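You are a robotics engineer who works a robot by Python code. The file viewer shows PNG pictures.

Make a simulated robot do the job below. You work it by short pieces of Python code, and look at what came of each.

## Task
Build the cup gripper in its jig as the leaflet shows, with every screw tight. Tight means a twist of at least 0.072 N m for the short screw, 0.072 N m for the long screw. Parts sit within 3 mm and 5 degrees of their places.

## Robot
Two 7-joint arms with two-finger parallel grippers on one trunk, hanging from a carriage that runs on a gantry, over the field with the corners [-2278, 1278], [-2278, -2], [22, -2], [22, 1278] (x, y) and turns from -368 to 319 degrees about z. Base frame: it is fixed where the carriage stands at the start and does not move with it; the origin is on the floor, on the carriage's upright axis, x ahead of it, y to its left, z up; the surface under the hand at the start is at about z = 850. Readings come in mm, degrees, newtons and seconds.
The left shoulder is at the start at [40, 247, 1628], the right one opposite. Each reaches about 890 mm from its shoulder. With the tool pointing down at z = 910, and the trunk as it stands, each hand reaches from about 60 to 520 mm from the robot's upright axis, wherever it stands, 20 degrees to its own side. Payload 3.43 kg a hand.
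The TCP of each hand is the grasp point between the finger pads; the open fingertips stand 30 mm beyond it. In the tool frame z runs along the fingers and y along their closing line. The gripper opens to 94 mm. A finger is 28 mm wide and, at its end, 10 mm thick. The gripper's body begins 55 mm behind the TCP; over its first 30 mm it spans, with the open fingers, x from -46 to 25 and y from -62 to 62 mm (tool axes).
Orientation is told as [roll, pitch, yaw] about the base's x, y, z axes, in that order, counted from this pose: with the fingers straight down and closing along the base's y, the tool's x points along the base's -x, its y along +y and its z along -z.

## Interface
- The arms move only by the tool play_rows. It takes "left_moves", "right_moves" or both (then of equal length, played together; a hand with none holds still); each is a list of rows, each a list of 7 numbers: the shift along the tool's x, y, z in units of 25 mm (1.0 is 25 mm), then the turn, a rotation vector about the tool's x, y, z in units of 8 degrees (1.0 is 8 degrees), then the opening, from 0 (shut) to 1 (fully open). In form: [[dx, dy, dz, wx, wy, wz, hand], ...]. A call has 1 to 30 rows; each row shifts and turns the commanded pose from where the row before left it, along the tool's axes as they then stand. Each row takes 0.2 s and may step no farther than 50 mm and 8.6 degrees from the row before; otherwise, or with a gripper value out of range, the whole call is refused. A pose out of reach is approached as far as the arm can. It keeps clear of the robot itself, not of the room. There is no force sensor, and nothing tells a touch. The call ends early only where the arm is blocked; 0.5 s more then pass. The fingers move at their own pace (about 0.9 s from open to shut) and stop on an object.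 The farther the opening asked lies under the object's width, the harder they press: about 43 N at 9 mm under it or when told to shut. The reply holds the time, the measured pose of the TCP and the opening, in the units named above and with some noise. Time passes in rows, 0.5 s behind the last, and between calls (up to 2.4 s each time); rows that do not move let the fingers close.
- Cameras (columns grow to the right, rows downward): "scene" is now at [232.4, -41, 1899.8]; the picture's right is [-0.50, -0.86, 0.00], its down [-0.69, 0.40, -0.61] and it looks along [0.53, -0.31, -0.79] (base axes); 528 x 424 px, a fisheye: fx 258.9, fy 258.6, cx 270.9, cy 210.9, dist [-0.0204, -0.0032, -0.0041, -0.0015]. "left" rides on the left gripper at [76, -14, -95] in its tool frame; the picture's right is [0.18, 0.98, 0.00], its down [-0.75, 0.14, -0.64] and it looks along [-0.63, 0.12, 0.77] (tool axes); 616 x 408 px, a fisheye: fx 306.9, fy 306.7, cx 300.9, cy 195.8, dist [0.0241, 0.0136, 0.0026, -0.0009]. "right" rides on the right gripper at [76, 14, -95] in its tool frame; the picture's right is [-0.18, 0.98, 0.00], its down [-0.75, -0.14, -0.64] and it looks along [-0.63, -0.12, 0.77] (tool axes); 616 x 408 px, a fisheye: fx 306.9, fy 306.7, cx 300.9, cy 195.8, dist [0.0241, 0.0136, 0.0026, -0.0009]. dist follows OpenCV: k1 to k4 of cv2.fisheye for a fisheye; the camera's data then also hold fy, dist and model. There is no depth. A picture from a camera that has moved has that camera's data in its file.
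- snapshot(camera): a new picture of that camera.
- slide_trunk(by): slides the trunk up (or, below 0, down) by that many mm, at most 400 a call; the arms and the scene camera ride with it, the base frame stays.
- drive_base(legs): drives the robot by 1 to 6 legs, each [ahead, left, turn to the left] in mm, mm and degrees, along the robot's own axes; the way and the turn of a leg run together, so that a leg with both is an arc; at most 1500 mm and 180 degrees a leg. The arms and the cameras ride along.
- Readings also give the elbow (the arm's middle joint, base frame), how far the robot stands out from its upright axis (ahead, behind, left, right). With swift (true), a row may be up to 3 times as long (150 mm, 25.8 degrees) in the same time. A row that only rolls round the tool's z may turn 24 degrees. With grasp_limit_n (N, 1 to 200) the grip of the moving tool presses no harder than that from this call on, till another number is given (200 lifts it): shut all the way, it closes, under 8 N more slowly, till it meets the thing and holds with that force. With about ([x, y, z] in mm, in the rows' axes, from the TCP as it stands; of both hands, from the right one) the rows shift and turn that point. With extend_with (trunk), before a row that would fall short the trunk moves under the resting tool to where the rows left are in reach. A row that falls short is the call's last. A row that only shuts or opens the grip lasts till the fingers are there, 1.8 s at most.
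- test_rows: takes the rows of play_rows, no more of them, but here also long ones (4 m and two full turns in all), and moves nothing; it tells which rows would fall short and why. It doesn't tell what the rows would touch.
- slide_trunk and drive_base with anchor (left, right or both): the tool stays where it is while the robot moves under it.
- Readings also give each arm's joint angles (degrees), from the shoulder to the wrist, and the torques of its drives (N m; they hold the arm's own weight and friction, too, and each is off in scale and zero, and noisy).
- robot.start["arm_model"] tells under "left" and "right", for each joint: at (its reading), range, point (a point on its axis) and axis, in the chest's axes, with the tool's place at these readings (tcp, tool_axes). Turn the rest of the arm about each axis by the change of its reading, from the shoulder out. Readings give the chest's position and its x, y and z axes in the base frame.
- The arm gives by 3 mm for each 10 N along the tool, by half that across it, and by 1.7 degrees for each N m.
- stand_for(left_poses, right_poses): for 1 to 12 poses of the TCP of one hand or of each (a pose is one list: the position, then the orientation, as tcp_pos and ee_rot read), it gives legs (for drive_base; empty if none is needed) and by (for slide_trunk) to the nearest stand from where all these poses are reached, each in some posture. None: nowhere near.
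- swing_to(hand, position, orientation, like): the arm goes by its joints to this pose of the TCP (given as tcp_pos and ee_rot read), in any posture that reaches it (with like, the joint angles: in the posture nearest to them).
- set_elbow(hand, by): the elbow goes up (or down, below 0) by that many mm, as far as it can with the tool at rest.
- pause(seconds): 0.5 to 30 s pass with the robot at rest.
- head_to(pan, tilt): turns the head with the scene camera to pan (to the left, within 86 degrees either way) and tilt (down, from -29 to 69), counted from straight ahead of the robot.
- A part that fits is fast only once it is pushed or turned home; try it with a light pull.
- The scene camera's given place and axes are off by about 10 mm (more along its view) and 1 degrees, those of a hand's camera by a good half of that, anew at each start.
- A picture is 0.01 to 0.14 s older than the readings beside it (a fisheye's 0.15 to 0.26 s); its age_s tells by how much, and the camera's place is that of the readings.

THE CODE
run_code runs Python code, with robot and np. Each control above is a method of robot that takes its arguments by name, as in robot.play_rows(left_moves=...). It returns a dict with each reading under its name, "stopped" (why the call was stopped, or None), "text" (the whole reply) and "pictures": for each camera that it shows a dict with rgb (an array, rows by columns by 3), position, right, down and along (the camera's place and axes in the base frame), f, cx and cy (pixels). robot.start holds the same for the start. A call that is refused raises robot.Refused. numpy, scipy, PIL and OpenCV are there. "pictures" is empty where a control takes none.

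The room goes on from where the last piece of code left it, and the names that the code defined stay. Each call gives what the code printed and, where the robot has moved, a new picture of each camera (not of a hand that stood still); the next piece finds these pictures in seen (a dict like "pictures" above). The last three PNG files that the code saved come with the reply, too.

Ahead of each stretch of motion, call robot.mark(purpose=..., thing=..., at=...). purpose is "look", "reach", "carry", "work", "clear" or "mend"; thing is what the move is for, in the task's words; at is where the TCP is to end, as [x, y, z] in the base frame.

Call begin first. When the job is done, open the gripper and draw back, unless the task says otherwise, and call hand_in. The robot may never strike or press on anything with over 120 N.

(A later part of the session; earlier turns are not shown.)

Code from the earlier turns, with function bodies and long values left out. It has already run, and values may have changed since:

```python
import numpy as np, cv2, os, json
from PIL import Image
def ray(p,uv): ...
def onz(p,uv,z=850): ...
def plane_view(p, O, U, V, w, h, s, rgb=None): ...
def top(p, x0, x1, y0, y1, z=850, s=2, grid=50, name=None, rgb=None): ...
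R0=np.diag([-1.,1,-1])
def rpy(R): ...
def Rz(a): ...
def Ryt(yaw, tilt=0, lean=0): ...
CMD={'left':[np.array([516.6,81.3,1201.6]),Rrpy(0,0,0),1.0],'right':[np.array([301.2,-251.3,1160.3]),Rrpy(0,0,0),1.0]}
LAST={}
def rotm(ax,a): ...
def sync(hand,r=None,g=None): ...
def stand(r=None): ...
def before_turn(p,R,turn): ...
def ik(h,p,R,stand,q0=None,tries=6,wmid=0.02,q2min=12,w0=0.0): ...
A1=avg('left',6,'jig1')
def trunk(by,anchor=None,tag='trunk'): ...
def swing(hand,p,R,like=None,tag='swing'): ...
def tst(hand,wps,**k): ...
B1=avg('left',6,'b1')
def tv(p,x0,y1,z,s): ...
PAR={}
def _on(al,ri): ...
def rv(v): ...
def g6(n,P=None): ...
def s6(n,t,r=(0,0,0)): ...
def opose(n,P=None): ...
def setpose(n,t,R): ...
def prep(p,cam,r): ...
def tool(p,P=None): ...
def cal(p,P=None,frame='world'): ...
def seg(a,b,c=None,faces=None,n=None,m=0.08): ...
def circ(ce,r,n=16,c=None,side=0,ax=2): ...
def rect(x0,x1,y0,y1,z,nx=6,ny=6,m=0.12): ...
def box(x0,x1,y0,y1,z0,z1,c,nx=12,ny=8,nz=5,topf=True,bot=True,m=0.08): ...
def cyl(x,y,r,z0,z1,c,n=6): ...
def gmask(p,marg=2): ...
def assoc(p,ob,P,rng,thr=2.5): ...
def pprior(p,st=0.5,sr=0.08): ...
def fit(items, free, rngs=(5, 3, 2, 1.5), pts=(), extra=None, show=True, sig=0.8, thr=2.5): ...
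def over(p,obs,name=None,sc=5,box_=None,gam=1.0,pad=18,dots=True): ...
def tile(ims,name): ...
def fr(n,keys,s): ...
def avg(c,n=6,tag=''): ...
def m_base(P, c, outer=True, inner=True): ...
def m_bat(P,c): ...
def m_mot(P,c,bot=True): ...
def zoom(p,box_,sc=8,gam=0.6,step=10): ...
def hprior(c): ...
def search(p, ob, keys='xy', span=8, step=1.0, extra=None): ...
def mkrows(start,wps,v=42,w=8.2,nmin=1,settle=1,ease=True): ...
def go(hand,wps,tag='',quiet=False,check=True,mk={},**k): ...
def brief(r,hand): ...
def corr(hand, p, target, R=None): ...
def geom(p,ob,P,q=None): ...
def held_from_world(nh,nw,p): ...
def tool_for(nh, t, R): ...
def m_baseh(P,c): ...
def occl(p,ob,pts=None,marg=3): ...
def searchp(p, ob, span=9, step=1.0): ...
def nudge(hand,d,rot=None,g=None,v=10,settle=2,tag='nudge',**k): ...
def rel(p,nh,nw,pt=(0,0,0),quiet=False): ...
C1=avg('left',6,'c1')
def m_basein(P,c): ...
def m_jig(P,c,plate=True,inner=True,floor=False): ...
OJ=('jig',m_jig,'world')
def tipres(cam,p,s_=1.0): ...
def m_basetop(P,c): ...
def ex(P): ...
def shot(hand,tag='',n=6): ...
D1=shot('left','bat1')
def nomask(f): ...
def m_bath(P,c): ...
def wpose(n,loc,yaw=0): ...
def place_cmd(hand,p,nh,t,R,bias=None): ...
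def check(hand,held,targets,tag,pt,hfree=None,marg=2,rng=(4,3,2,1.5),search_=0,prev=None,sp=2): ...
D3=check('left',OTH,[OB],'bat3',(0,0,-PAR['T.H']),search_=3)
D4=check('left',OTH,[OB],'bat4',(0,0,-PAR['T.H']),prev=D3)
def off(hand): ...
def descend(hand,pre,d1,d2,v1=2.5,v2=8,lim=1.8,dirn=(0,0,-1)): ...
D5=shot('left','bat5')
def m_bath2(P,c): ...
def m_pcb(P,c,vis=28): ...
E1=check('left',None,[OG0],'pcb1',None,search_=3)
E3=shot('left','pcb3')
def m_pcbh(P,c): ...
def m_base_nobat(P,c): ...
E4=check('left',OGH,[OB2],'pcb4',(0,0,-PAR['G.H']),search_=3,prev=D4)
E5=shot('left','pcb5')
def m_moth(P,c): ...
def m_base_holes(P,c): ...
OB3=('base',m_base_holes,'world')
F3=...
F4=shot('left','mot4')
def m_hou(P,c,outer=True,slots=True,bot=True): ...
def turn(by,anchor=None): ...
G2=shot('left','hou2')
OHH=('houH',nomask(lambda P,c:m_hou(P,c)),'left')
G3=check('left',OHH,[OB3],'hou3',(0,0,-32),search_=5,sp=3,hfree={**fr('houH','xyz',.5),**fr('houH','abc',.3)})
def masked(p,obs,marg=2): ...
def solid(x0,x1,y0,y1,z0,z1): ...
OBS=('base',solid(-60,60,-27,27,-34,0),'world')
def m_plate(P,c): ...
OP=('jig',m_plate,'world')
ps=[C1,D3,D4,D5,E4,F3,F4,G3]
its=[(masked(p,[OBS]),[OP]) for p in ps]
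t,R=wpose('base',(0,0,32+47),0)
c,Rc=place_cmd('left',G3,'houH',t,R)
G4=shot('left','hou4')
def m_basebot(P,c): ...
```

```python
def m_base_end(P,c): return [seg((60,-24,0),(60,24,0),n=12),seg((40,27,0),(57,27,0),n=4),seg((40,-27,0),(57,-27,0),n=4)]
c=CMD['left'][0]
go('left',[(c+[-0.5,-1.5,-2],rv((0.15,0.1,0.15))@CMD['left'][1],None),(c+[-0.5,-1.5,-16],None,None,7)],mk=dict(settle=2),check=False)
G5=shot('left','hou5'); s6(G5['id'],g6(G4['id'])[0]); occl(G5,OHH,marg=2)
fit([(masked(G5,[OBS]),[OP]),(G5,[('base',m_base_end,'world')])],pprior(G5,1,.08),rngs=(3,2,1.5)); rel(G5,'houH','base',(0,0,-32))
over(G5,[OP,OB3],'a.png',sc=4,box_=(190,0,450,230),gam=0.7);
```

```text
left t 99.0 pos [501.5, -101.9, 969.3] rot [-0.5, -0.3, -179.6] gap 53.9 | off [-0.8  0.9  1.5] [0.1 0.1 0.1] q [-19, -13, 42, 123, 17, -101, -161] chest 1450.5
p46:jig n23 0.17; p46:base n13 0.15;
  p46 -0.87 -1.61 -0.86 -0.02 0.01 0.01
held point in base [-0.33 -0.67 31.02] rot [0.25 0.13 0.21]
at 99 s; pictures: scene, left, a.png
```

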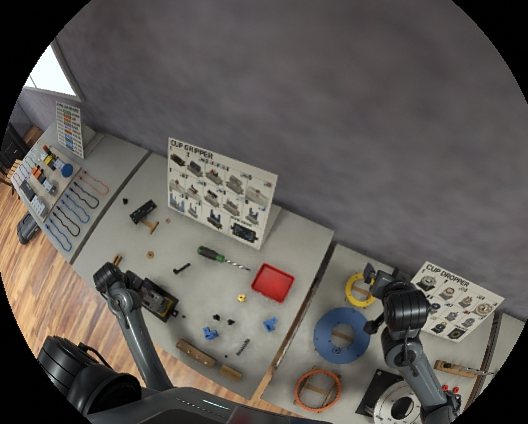

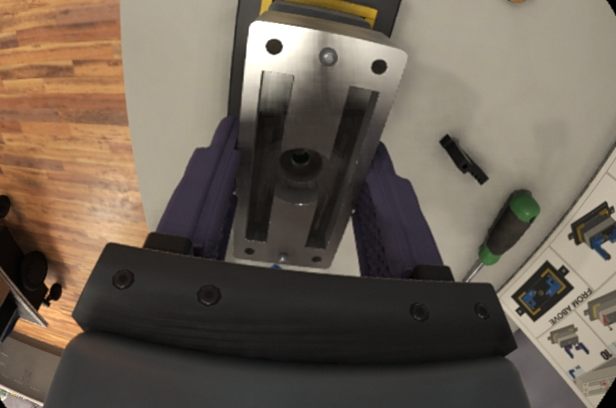

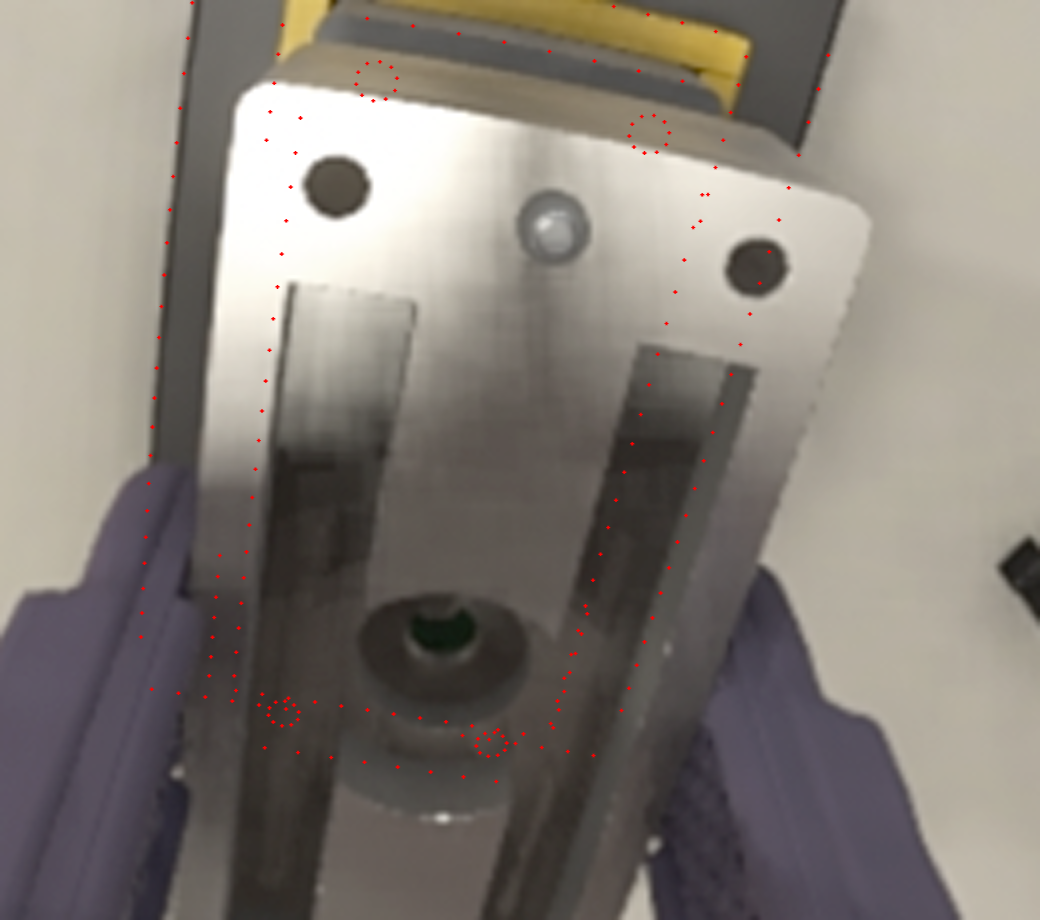

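```python
ok=descend('left',(0.3,0.55,0),8,0,v1=3)
if ok: nudge('left',(0,0,-10),(-0.1,-0.05,-0.1),v=4,settle=1)
G6=shot('left','hou6'); s6(G6['id'],g6(G5['id'])[0])
fit([(G6,[OHH])],{**fr('houH','xyz',.3),**fr('houH','abc',.2)},rngs=(2,1.5)); occl(G6,OHH,marg=2)
fit([(masked(G6,[OBS]),[OP]),(G6,[('base',m_base_end,'world')])],pprior(G6,1,.08),rngs=(3,2,1.5)); rel(G6,'houH','base',(0,0,-32))
over(G6,[OP,OB3],'a.png',sc=4,box_=(190,0,450,230),gam=0.7);
```

```text
left t 100.1 pos [503.3, -102.9, 961.2] rot [-0.5, -0.3, -179.6] gap 53.9 | off [ 0.7 -0.6  1.4] [0.1 0.1 0.1] q [-18, -13, 42, 121, 17, -100, -162] chest 1450.4
  tau [1.97, 3.15, -0.29, 9.93, 0.16, 0.2, -0.1]
left t 101.1 pos [503.6, -102.5, 950.8] rot [-0.5, -0.3, -179.6] gap 53.9 | off [ 1.  -0.2  1. ] [0.2 0.1 0.2] q [-19, -13, 41, 120, 21, -98, -164] chest 1450.3
p47:houH n189 0.18;
  houH x=-0.63(0.06) y=0.02(0.05) z=-11.03(0.12) a=-0.18(0.18) b=-0.17(0.10) c=179.91(0.06)
p47:jig n28 0.16;
  p47 -1.21 -1.56 -0.02 -0.02 0.01 0.00
held point in base [ 0.93 -0.63 13.88] rot [0.24 0.09 0.16]
at 101 s; pictures: scene, left, a.png
```

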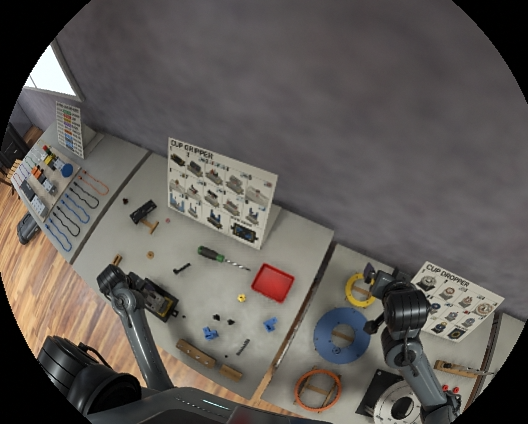

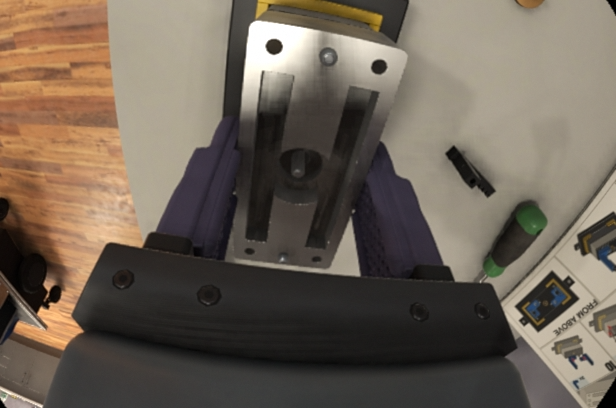

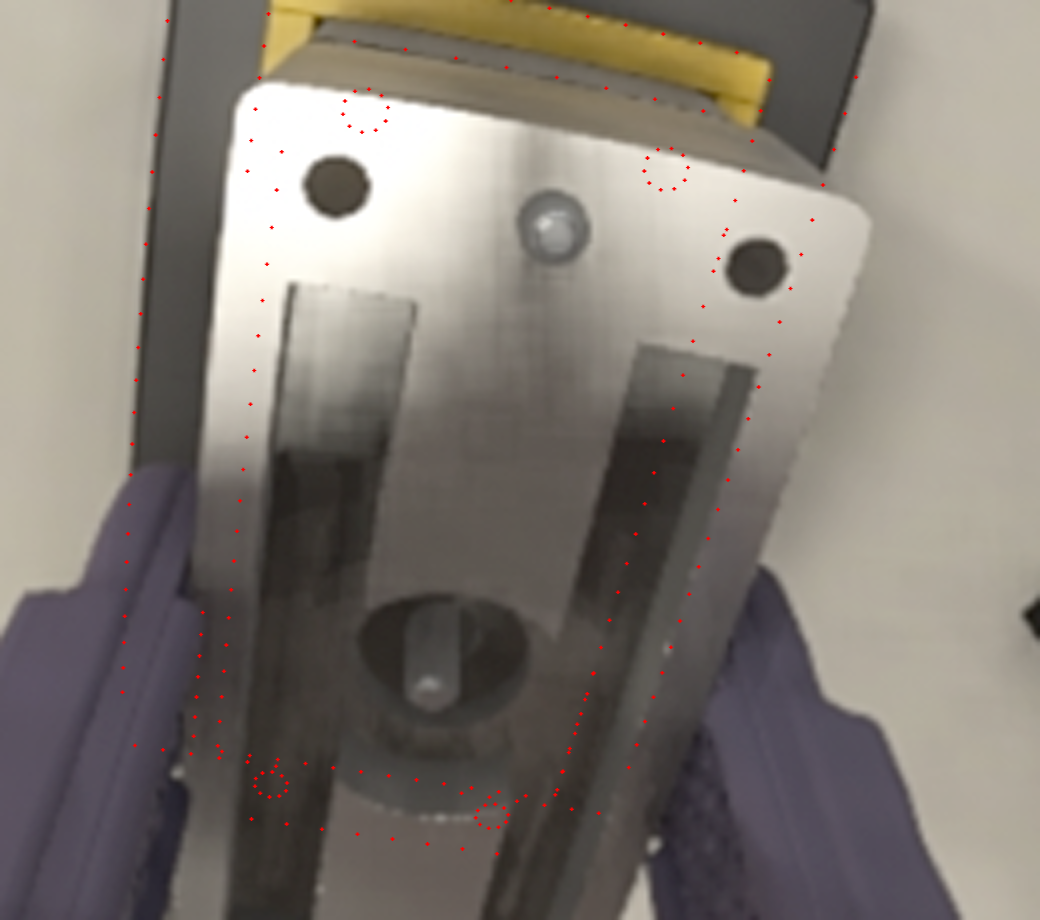

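```python
ok=descend('left',(-0.9,0.85,0),8,0,v1=2.5)
G7=shot('left','hou7'); s6(G7['id'],g6(G6['id'])[0])
fit([(G7,[OHH])],{**fr('houH','xyz',.3),**fr('houH','abc',.2)},rngs=(2,1.5)); occl(G7,OHH,marg=2)
fit([(masked(G7,[OBS]),[OP])],pprior(G7,1,.08),rngs=(3,2,1.5)); d,e=rel(G7,'houH','base',(0,0,-32))
```

```text
left t 102.3 pos [501.5, -102.5, 944.0] rot [-0.3, 0.0, -179.8] gap 53.9 | off [-0.2 -1.1  2.2] [ 0.  -0.2  0. ] q [-19, -13, 40, 119, 23, -97, -166] chest 1450.2
  tau [0.85, 3.07, -0.69, 10.0, 0.09, -0.08, 0.03]
p48:houH n191 0.16;
  houH x=-0.66(0.06) y=0.01(0.05) z=-10.99(0.12) a=-0.15(0.17) b=-0.20(0.10) c=179.90(0.06)
p48:jig n27 0.14;
  p48 -1.38 -0.11 -0.00 -0.00 0.01 0.01
held point in base [-0.43  0.6   6.01] rot [ 0.16 -0.19 -0.  ]
at 102 s; pictures: scene, left
```

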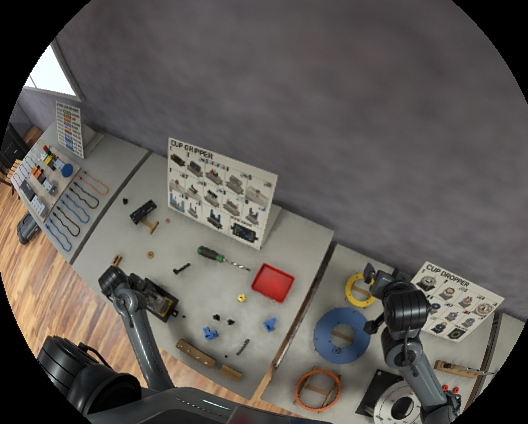

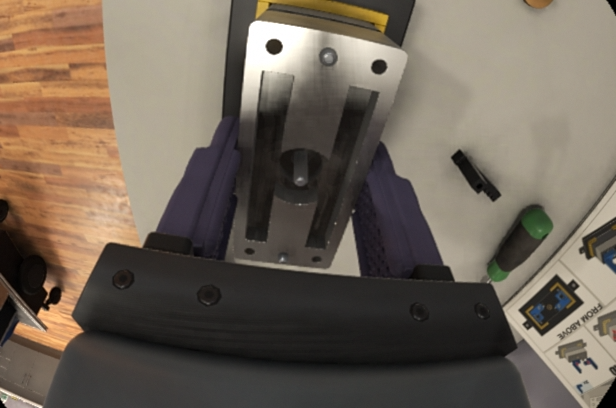

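```python
nudge('left',(0.2,-0.3,-11),v=2.8,settle=1); print(LAST['left_joint torques'])
G8=shot('left','hou8'); s6(G8['id'],g6(G7['id'])[0])
fit([(G8,[OHH])],{**fr('houH','xyz',.3),**fr('houH','abc',.2)},rngs=(2,1.5)); occl(G8,OHH,marg=2)
fit([(masked(G8,[OBS]),[OP])],pprior(G8,1,.08),rngs=(3,2,1.5)); d,e=rel(G8,'houH','base',(0,0,-32))
over(G8,[OP,OB3],'a.png',sc=4,box_=(190,0,450,230),gam=0.7,dots=False);
```

```text
left t 103.5 pos [502.8, -102.8, 939.1] rot [-0.1, -0.2, -179.8] gap 53.9 | off [ 0.9 -1.1  8.3] [-0.2  0.   0. ] q [-19, -13, 40, 118, 25, -96, -168] chest 1450.8
[0.23, 1.73, -0.48, 4.33, 0.07, 1.09, -0.04]
p49:houH n192 0.17;
  houH x=-0.67(0.06) y=0.01(0.05) z=-10.96(0.12) a=-0.13(0.17) b=-0.23(0.10) c=179.90(0.06)
p49:jig n27 0.23;
  p49 -1.32 -0.16 -0.94 -0.00 0.01 0.01
held point in base [0.14 0.71 1.18] rot [-0.03 -0.02 -0.05]
at 104 s; pictures: scene, left, a.png
```

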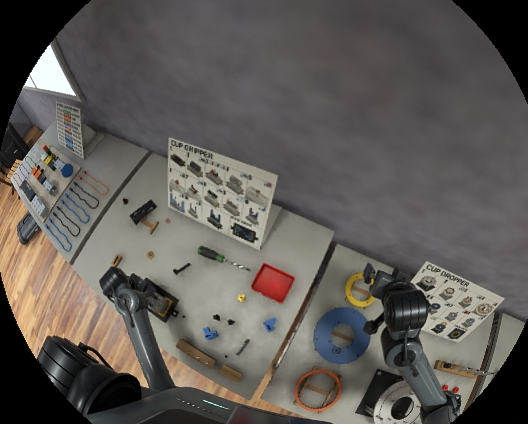

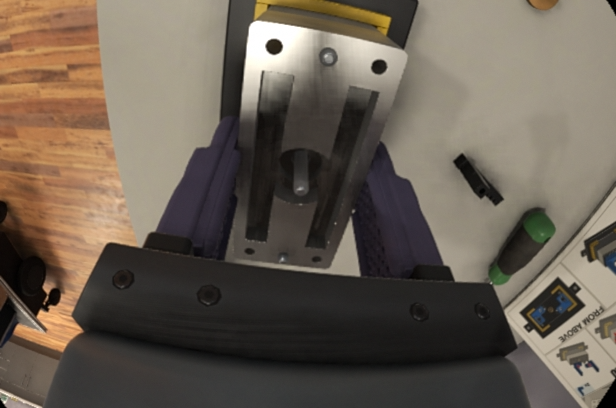

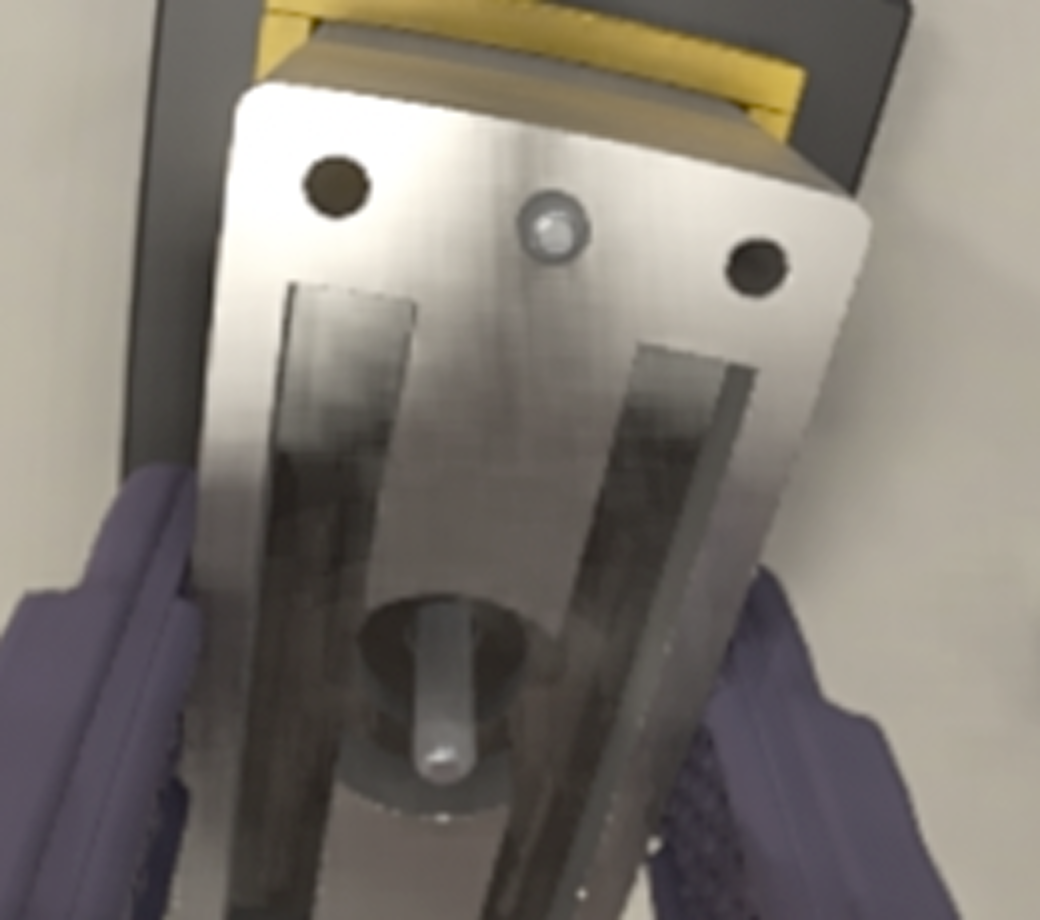

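```python
PAR['H.H']=33
c=CMD['left'][0]
robot.mark(purpose='clear',thing='housing',at=[508,-112,990])
go('left',[(c+[0,0,7],None,0),(None,None,0.72),(c+[0,0,42],None,0.72),((510,-125,990),Ryt(-150),0.8)],'rel',mk=dict(settle=2))
H1=shot('left','hou9'); s6(H1['id'],g6(G8['id'])[0])
s6('hou',opose('base')[0]+[0,0,33],(0,0,PAR['base.c']));OH=('hou',lambda P,c:m_hou(P,c,outer=False)+rect(-60,60,-27,27,0,16,8),'world')
searchp(H1,OH,span=4);fit([(H1,[OH])],pprior(H1,2,.08),rngs=(3,2,1.5))
for p,uv in((E1,(517,248)),(E3,(514,227)),(A1,(225,224)),(B1,(40,148))): print(onz(cal(p),uv,855).round(1))
tile([over(H1,[OH],sc=4,gam=.8),zoom(E3,(495,208,535,248),10,.8),zoom(G3,(555,0,600,30),10,.8)],'a.png')
```

```text
left t 106.0 pos [510.2, -125.0, 991.0] rot [0.0, -0.2, -150.1] gap 74.8 | off [0.2 0.  1. ] [-0.1  0.2 -0.1] q [-21, -3, 33, 123, 32, -106, -135] chest 1450.2
p50:hou n140 0.14;
  p50 -0.98 -1.54 -0.13 -0.00 0.01 0.02
[ 645.3 -381.4  855. ]
[ 645.5 -383.3  855. ]
[ 636.9 -383.4  855. ]
[ 640.8 -381.7  855. ]
at 106 s; pictures: scene, left, a.png
```

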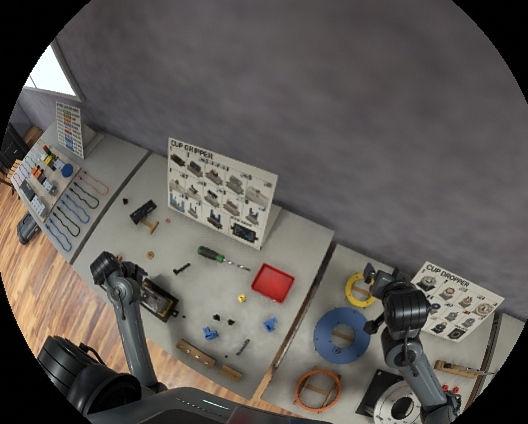

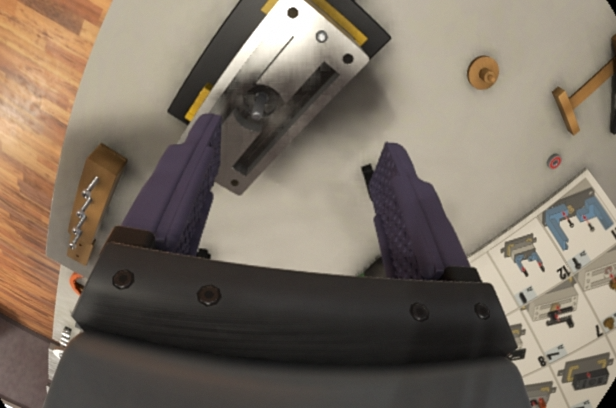

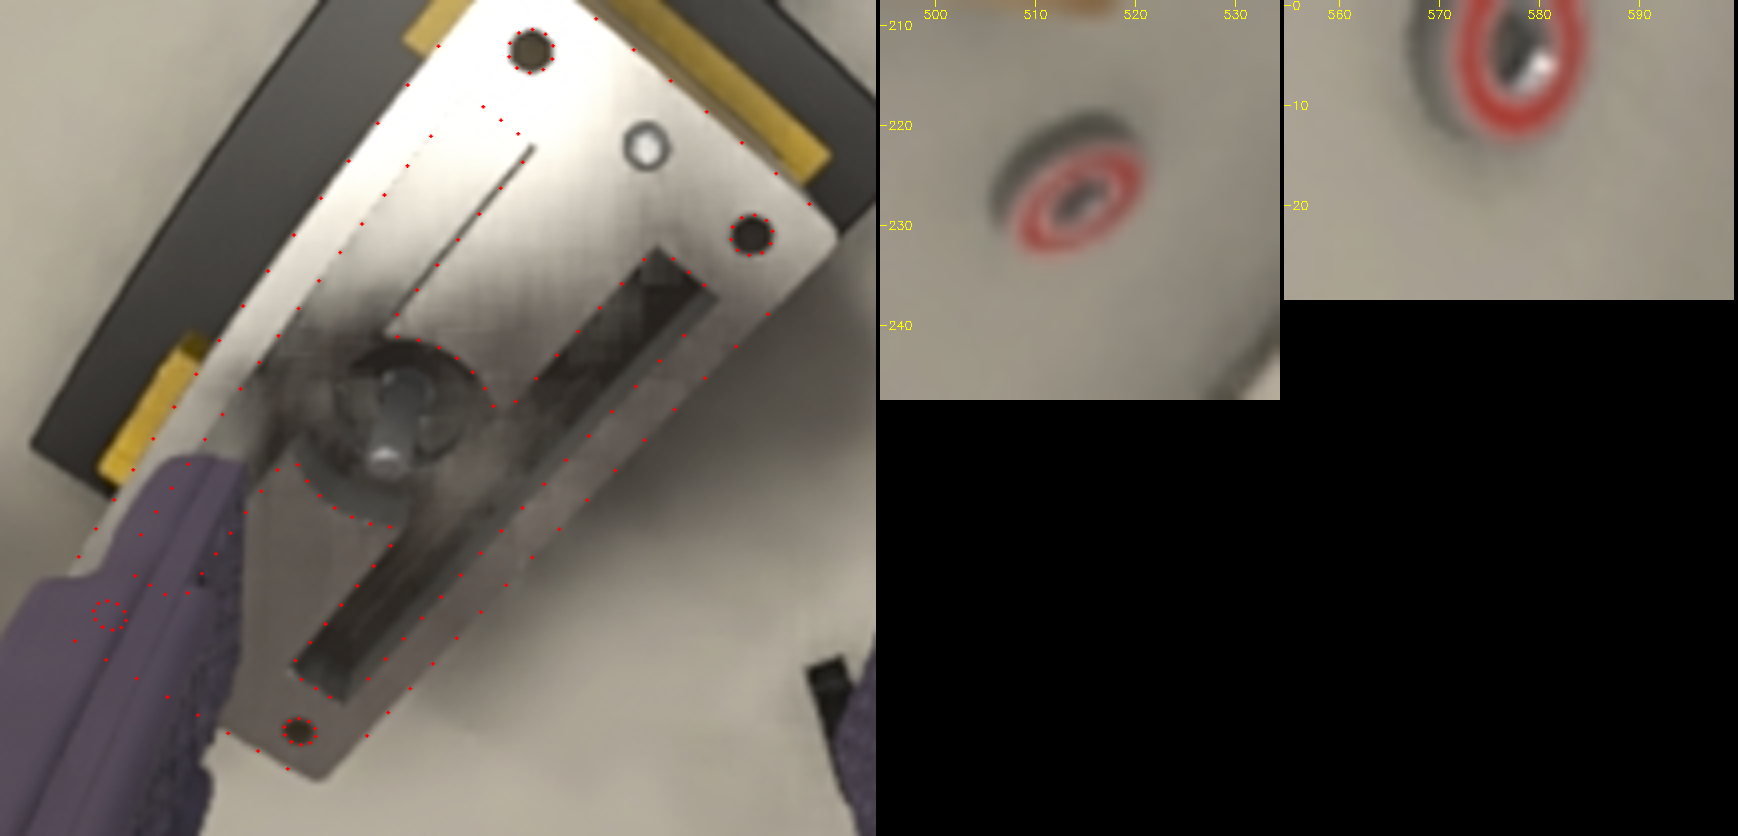

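```python
robot.mark(purpose='reach',thing='bearing',at=[641,-383,880])
go('left',[((590,-270,975),Ryt(-120),0.4),((641,-383,905),Ryt(-110),0.36)],mk=dict(settle=2))
I1=shot('left','be1')
tile([zoom(I1,(265,90,345,170),9,.8)],'a.png')
```

```text
left t 108.5 pos [641.9, -382.1, 906.5] rot [-0.1, 0.2, -110.0] gap 33.9 | off [0.9 0.9 1.5] [0.2 0.  0. ] q [29, 11, 28, 52, 33, -81, -95] chest 1450.2
at 109 s; pictures: scene, left, a.png
```

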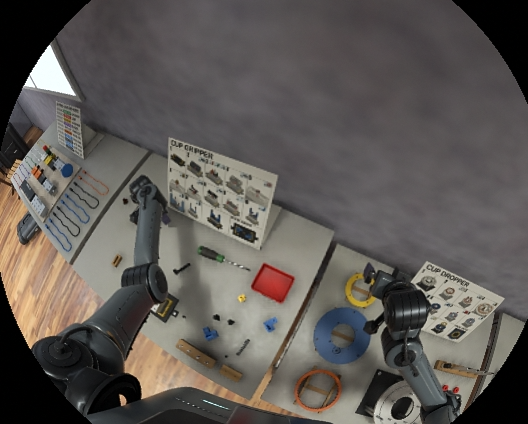

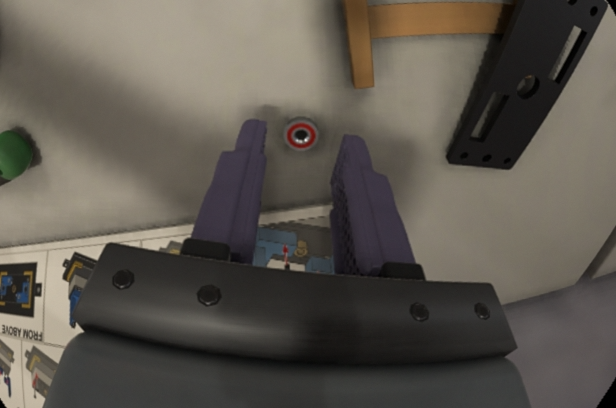

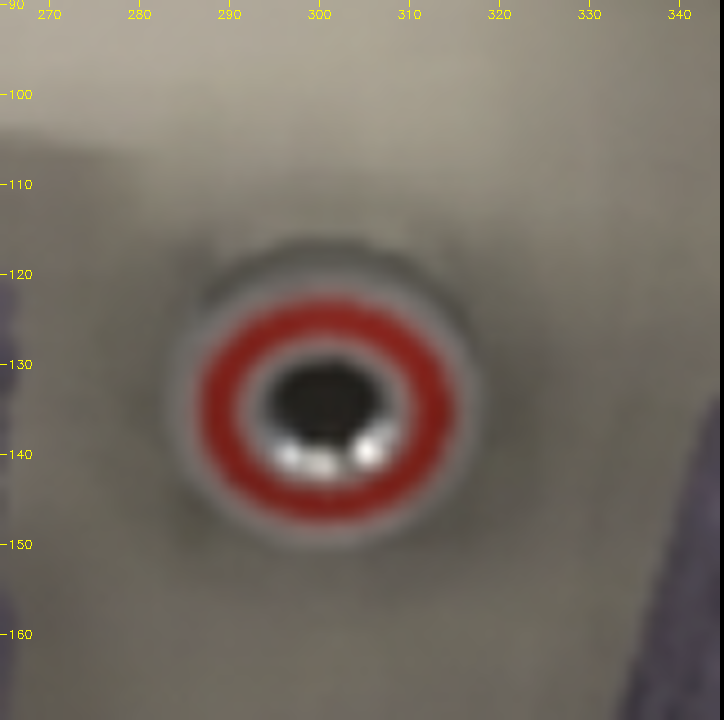

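```python
PAR.update({'R.o':7.7,'R.i':5.2,'R.r':9.5,'R.H':6})
def m_bear(P,c): return [circ((0,0,0),P['R.o'],24),circ((0,0,0),P['R.i'],16),circ((0,0,-P['R.H']),P['R.r'],24,c,1)]
TZ=849.5
X=onz(cal(I1),(300.8,135),TZ+6); s6('bear0',X); OR0=('bear0',m_bear,'world')
fit([(I1,[OR0])],{**fr('bear0','xy',2),**fr('R','o i r',1)},rngs=(2,1.5))
t,R=opose('bear0'); c=corr('left',I1,[t[0],t[1],TZ+0.8+PAR['F.z']])
go('left',[(c+[0,0,5],None,0.33,20),(c,None,0.33,5),(None,None,0.0)],'grip',mk=dict(settle=1),check=False)
I2=shot('left','be2'); held_from_world('bearH','bear0',I2); a,A=opose('bearH'); s6('bearH',a); print(a)
ORH=('bearH',nomask(lambda P,c:[circ((0,0,0),P['R.o'],24),circ((0,0,0),P['R.i'],16)]),'left')
fit([(I2,[ORH])],{**fr('bearH','xy',2),'bearH.z':0.7},rngs=(3,2,1.5))
over(I2,[ORH],'a.png',sc=9,pad=22,gam=.8); print(LAST['left_joint torques'])
```

```text
p51:bear0 n49 0.11;
  bear0 x=641.48(0.10) y=-385.33(0.12)
  R o=7.39(0.09) i=5.14(0.15) r=8.82(0.22)
left t 110.4 pos [641.7, -383.6, 880.2] rot [-0.1, 0.2, -110.1] gap 17.8 | off [0.5 0.5 1.9] [ 0.2  0.  -0.1] q [31, 12, 31, 45, 30, -75, -93] chest 1450.2
[  0.4611021    0.20089484 -25.08073468]
p52:bearH n37 0.13;
  bearH x=0.57(0.40) y=-0.22(0.12) z=-25.02(0.61)
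[17.65, 6.85, -2.32, 8.28, 0.3, 0.17, -0.05]
at 110 s; pictures: scene, left, a.png
```

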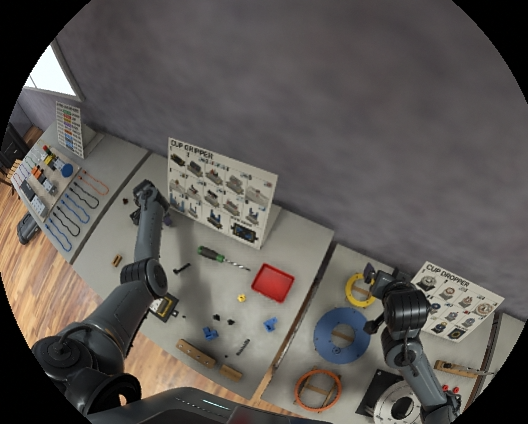

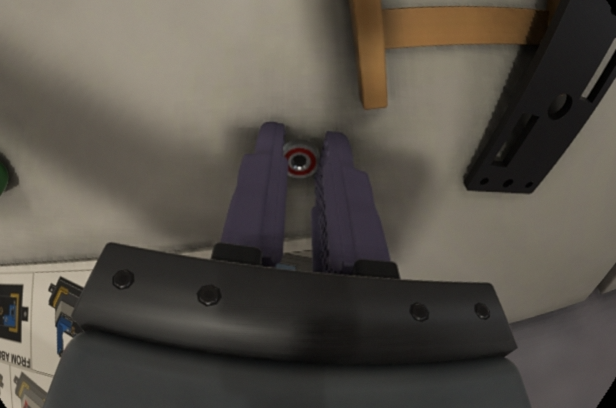

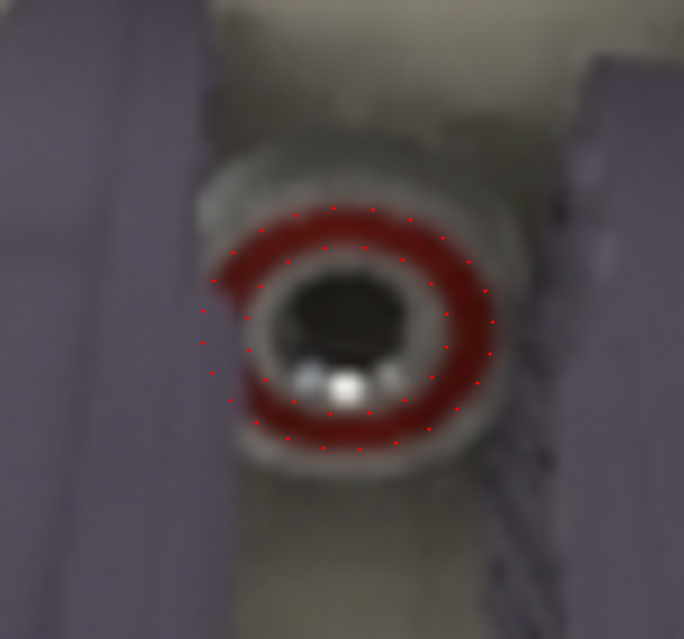

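```python
def local_ray(p,uv,name,frame='world'):
    q=cal(p,frame='tool' if frame!='world' else 'world');t,R=opose(name)
    if frame!='world': t=R0@t;R=R0@R
    return R.T@(q['position']-t),R.T@ray(q,uv)
o,d=local_ray(G8,(300.3,189.5),'houH','left'); k=-o[0]/d[0]; print('tip on axis',o+k*d)
tipz=float((o+k*d)[2])
t,R=wpose('hou',(0,0,tipz+3+6),-110); c2,Rc=place_cmd('left',H1,'bearH',t,R); print(c2)
c=CMD['left'][0]
robot.mark(purpose='carry',thing='bearing',at=[float(c2[0]),float(c2[1]),float(c2[2]-12)])
go('left',[(c+[0,0,25],None,0),((590,-270,970),None,0),(c2+[6,-12,16],Rc,0),(c2,Rc,0,10)],'carry',mk=dict(settle=2))
I3=check('left',ORH,[OH],'be3',(0,0,-6),search_=3,prev=H1,hfree={**fr('bearH','xy',.5)},marg=8)
over(I3,[OH,ORH],'a.png',sc=4,box_=(160,60,450,260),gam=0.7);
```

```text
tip on axis [ 0.         -0.19081743  7.81133779]
[ 502.37171691 -100.94620583  968.33395843]
left t 113.7 pos [501.9, -102.2, 970.0] rot [-0.1, 0.2, -110.1] gap 17.8 | off [-0.5 -1.3  1.7] [ 0.   0.1 -0.3] q [-25, -1, 27, 121, 52, -103, -108] chest 1450.6
p53:bearH n37 0.12;
  bearH x=0.56(0.11) y=-0.24(0.11)
p53:hou n113 0.15;
  p53 -1.45 -1.22 -1.44 -0.01 0.00 0.01
held point in hou [-0.38 -0.37 10.17] rot [   0.16    0.21 -110.2 ]
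at 114 s; pictures: scene, left, a.png
```

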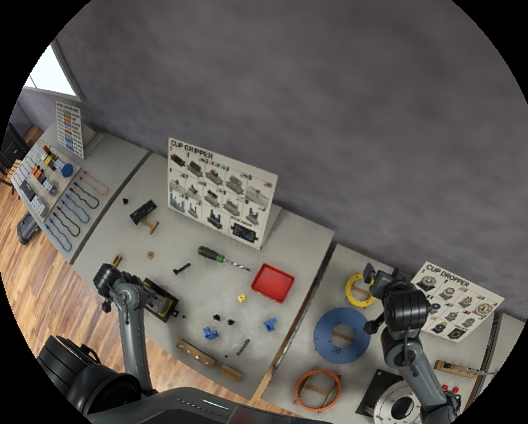

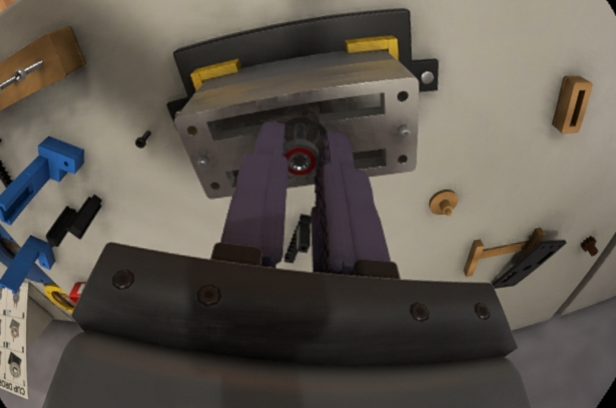

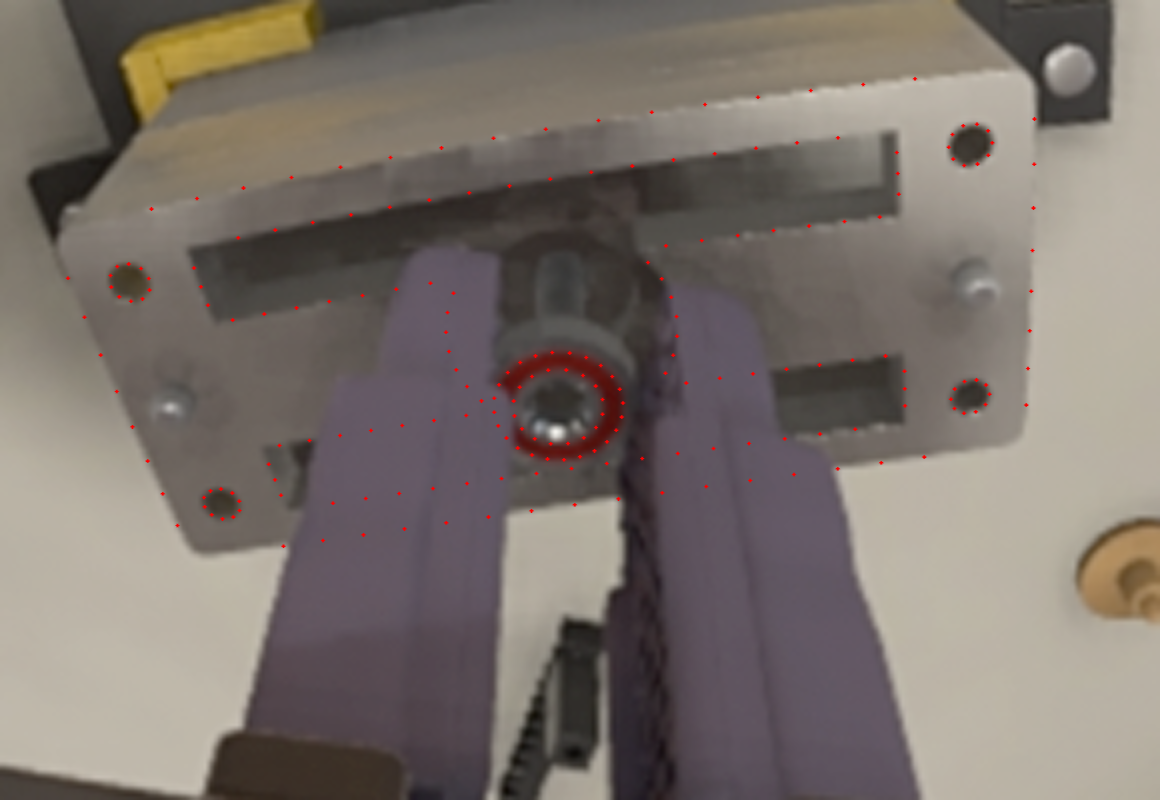

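```python
ok=descend('left',(0.35,0.3,0),5.5,0,v1=1.9)
if ok: nudge('left',(0,0,-4.2),v=2.2,settle=1)
I4=check('left',ORH,[OH],'be4',(0,0,-6),prev=I3,hfree={**fr('bearH','xy',.5)},marg=8)
over(I4,[OH,ORH],'a.png',sc=9,box_=(260,110,345,200),gam=0.7,dots=False);
```

```text
left t 114.8 pos [502.5, -100.2, 964.0] rot [-0.1, 0.2, -110.0] gap 17.8 | off [-0.2  0.4  1.2] [ 0.   0.1 -0.2] q [-25, -1, 28, 120, 52, -102, -109] chest 1450.6
  tau [0.44, 4.08, -0.03, 8.62, 0.12, 0.05, 0.04]
left t 115.7 pos [503.3, -100.4, 960.4] rot [-0.2, 0.2, -110.1] gap 17.8 | off [0.6 0.2 1.8] [ 0.1  0.2 -0.3] q [-24, -2, 28, 120, 52, -102, -110] chest 1450.7
p54:bearH n37 0.14;
  bearH x=0.59(0.10) y=-0.23(0.12)
p54:hou n108 0.14;
  p54 -1.83 -1.88 -0.33 -0.01 -0.00 -0.02
held point in hou [-0.19  0.29  1.75] rot [   0.13    0.27 -110.22]
at 116 s; pictures: scene, left, a.png
```

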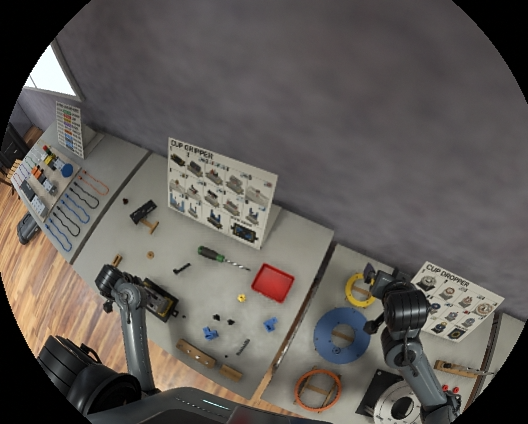

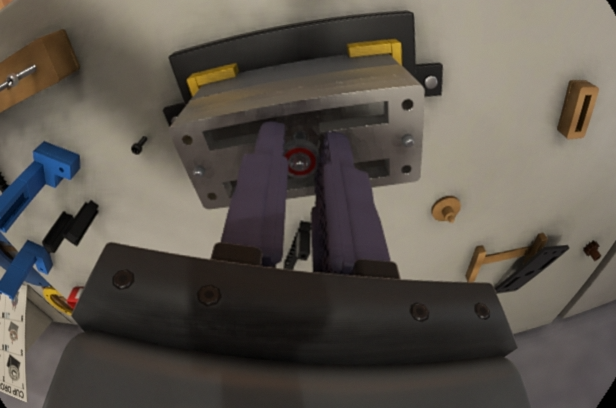

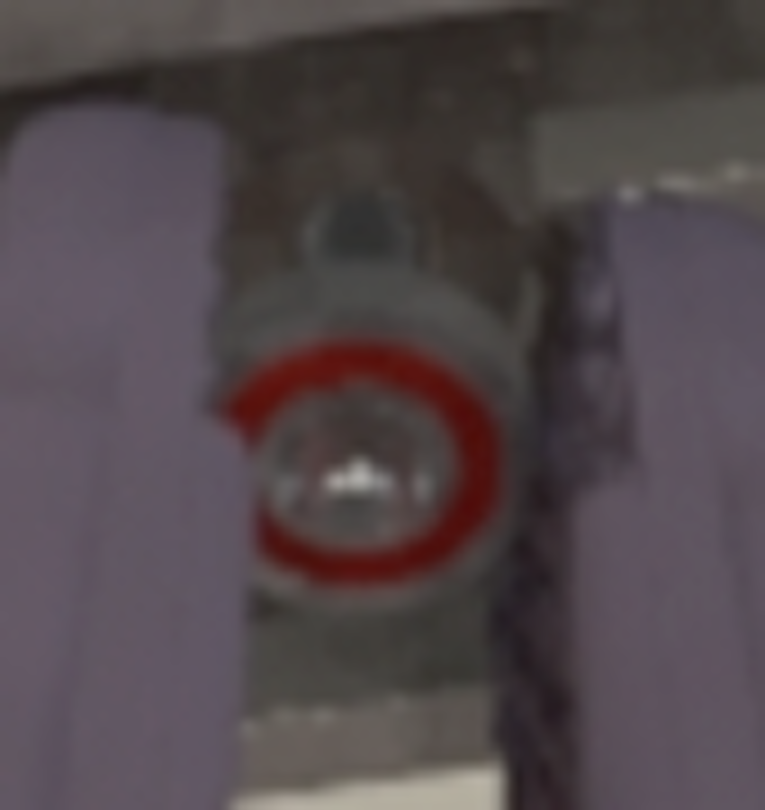

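```python
c=CMD['left'][0]
robot.mark(purpose='clear',thing='bearing',at=[503,-100,985])
go('left',[(c+[0,0,-1.6],None,0),(None,None,0.3),(c+[0,0,22],None,0.36,15)],mk=dict(settle=2),check=False)
I5=check('left',None,[OH],'be5',None,prev=I4)
s6('bear',(0,0,-9));OR=('bear',nomask(lambda P,c:[circ((0,0,0),P['R.o'],24),circ((0,0,0),P['R.i'],16)]),'hou')
over(I5,[OR],'a.png',sc=9,box_=(260,90,345,180),gam=0.6);
```

```text
left t 117.6 pos [502.0, -101.1, 982.8] rot [-0.1, 0.2, -109.5] gap 33.4 | off [-0.7 -0.5  2.2] [0.  0.1 0.3] q [-26, 1, 27, 123, 51, -106, -106] chest 1450.6
p55:hou n128 0.17;
  p55 -1.53 -1.27 -1.60 -0.01 0.00 -0.01
at 118 s; pictures: scene, left, a.png
```

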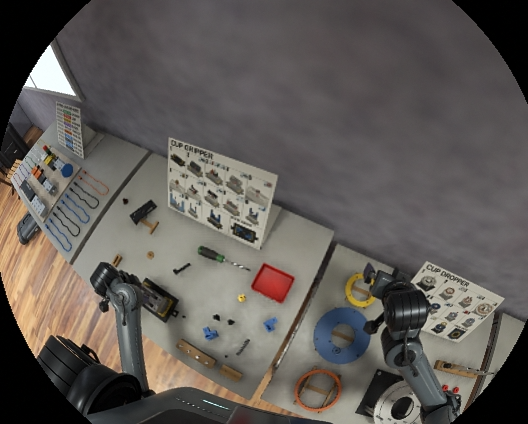

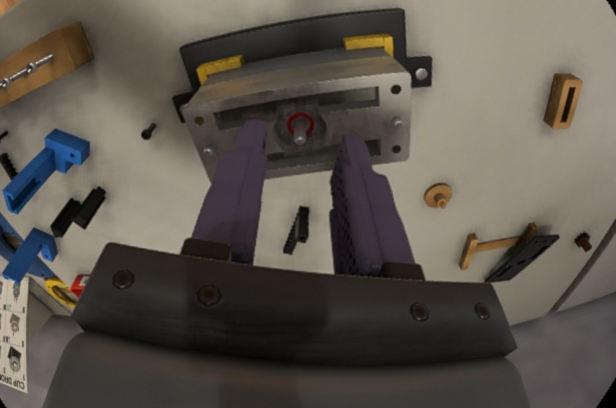

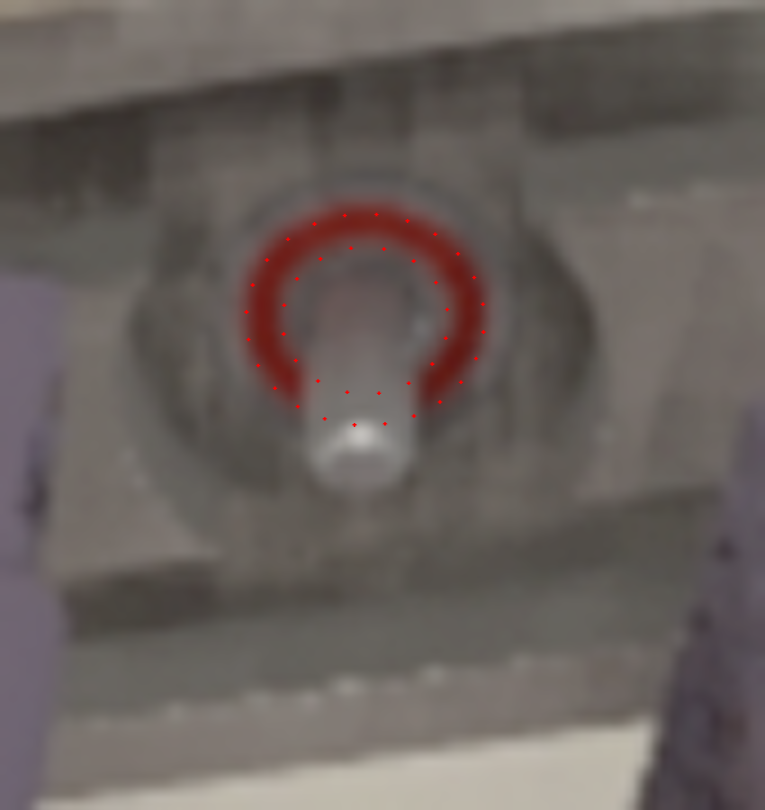

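```python
e=lambda P,c:[(lambda x:(x[0],x[1],x[0][:,1]>-3))(circ((0,0,0),P['R.o'],32)),(lambda x:(x[0],x[1],x[0][:,1]>-2))(circ((0,0,0),P['R.i'],20))]
fit([(I5,[('bear',nomask(e),'hou')])],{**fr('bear','xy',.3),'bear.z':3},rngs=(2.5,1.5))
tile([zoom(G2,(270,135,330,215),9,.5)],'b.png')
for uv in((300.3,157.6),(300.3,163.5)):
    o,d=local_ray(G2,uv,'houH','left'); print(uv,(o-o[0]/d[0]*d).round(1))
o,d=local_ray(I5,(299.5,140.3),'hou'); k=-(o[:2]@d[:2])/(d[:2]@d[:2]); print('tip',(o+k*d).round(1))
S4=avg('scene',6,'sc')
top(S4,80,620,-430,20,s=2.6,name='a.png');
```

```text
p55:bear n34 0.19;
  bear x=-0.02(0.13) y=0.09(0.28) z=-10.03(0.70)
(300.3, 157.6) [  0.   -0.1 -15.4]
(300.3, 163.5) [ -0.   -0.1 -10.6]
tip [-0.2  0.   8.2]
at 118 s; pictures: b.png, a.png
```

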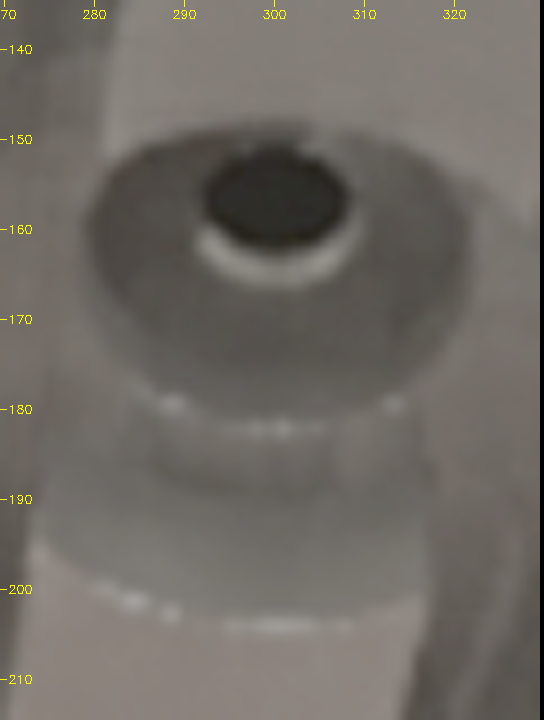

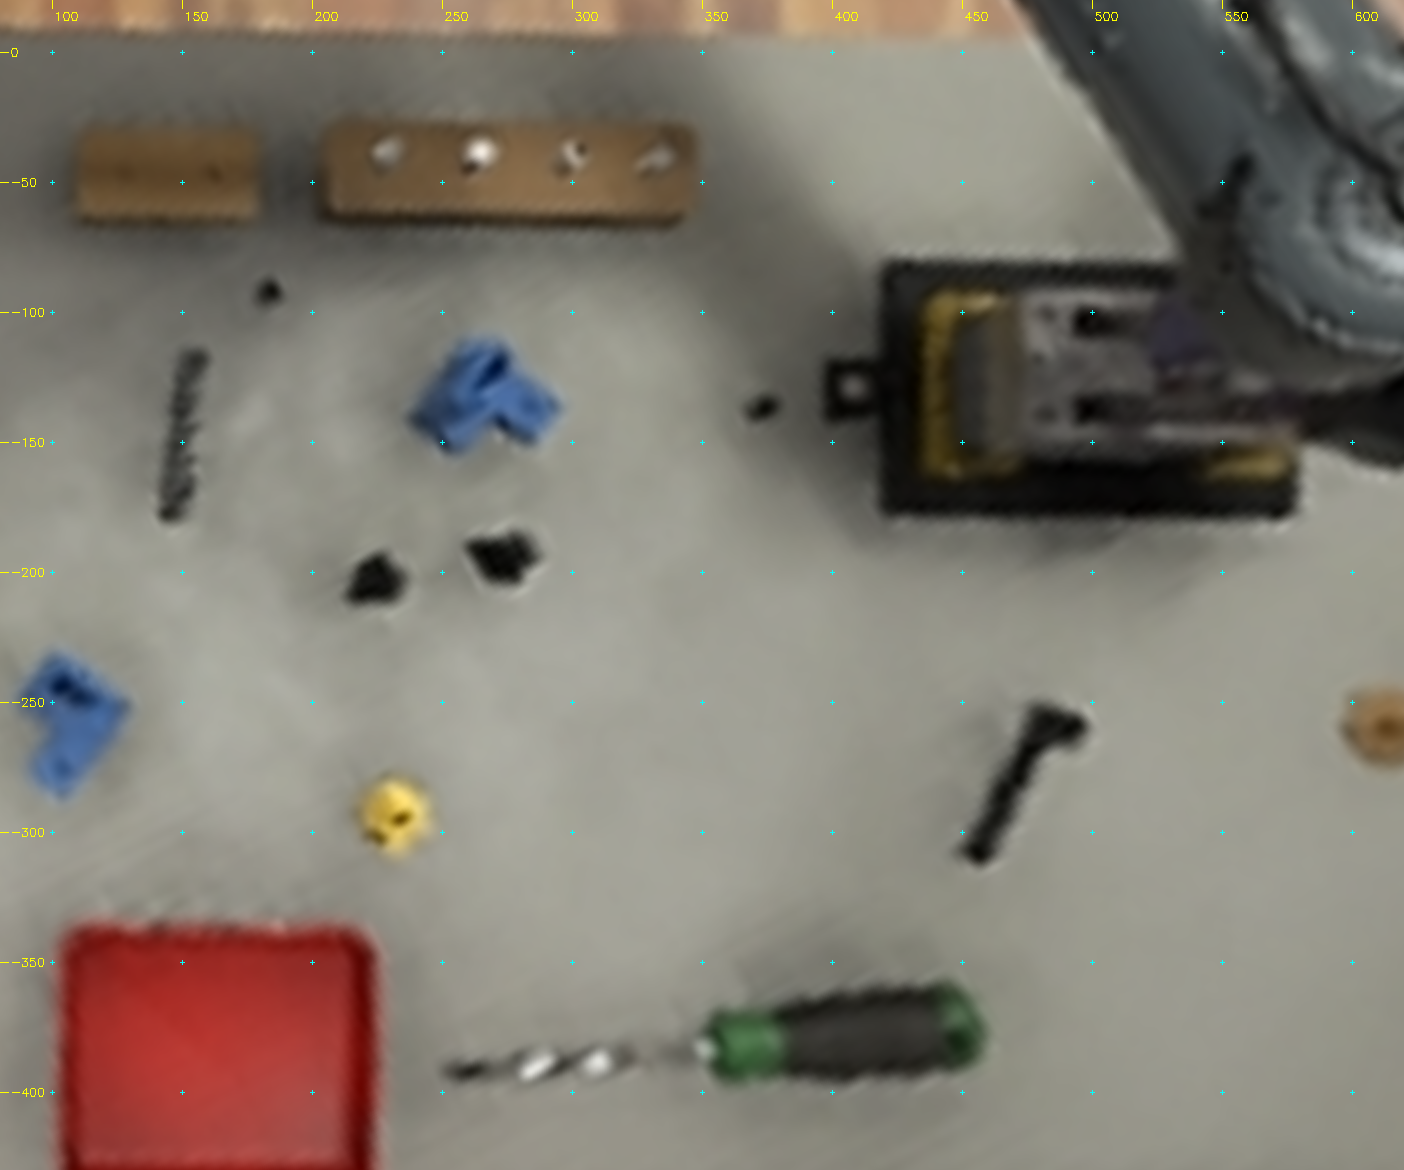

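```python
def ortho(p,c,ang,z,w,h,s=10,gam=0.6,grid=10):
    u=Rz(ang)[:,0];v=Rz(ang)[:,1];O=np.array([c[0],c[1],z])-u*w/2+v*h/2
    im=plane_view(cal(p),O,u,-v,w,h,s);im=(255*(im/255.)**gam).astype(np.uint8)
    for x in np.arange(-(w//2//grid)*grid,w/2,grid):
        k=int(round((x+w/2)*s));cv2.line(im,(k,0),(k,7),(255,255,0),1);cv2.putText(im,'%g'%x,(k-8,19),0,0.4,(255,255,0),1)
    for y in np.arange(-(h//2//grid)*grid,h/2,grid):
        k=int(round((h/2-y)*s));cv2.line(im,(0,k),(7,k),(255,255,0),1);cv2.putText(im,'%g'%y,(9,k+4),0,0.4,(255,255,0),1)
    return im
ims=[ortho(p,(468,-257),64,858,100,50,8) for p in(A1,E5,G8,H1,I5,D5)]
Image.fromarray(np.vstack([np.hstack(ims[:2]),np.hstack(ims[2:4]),np.hstack(ims[4:])])).save('a.png')
```

```text
at 118 s; pictures: a.png
```

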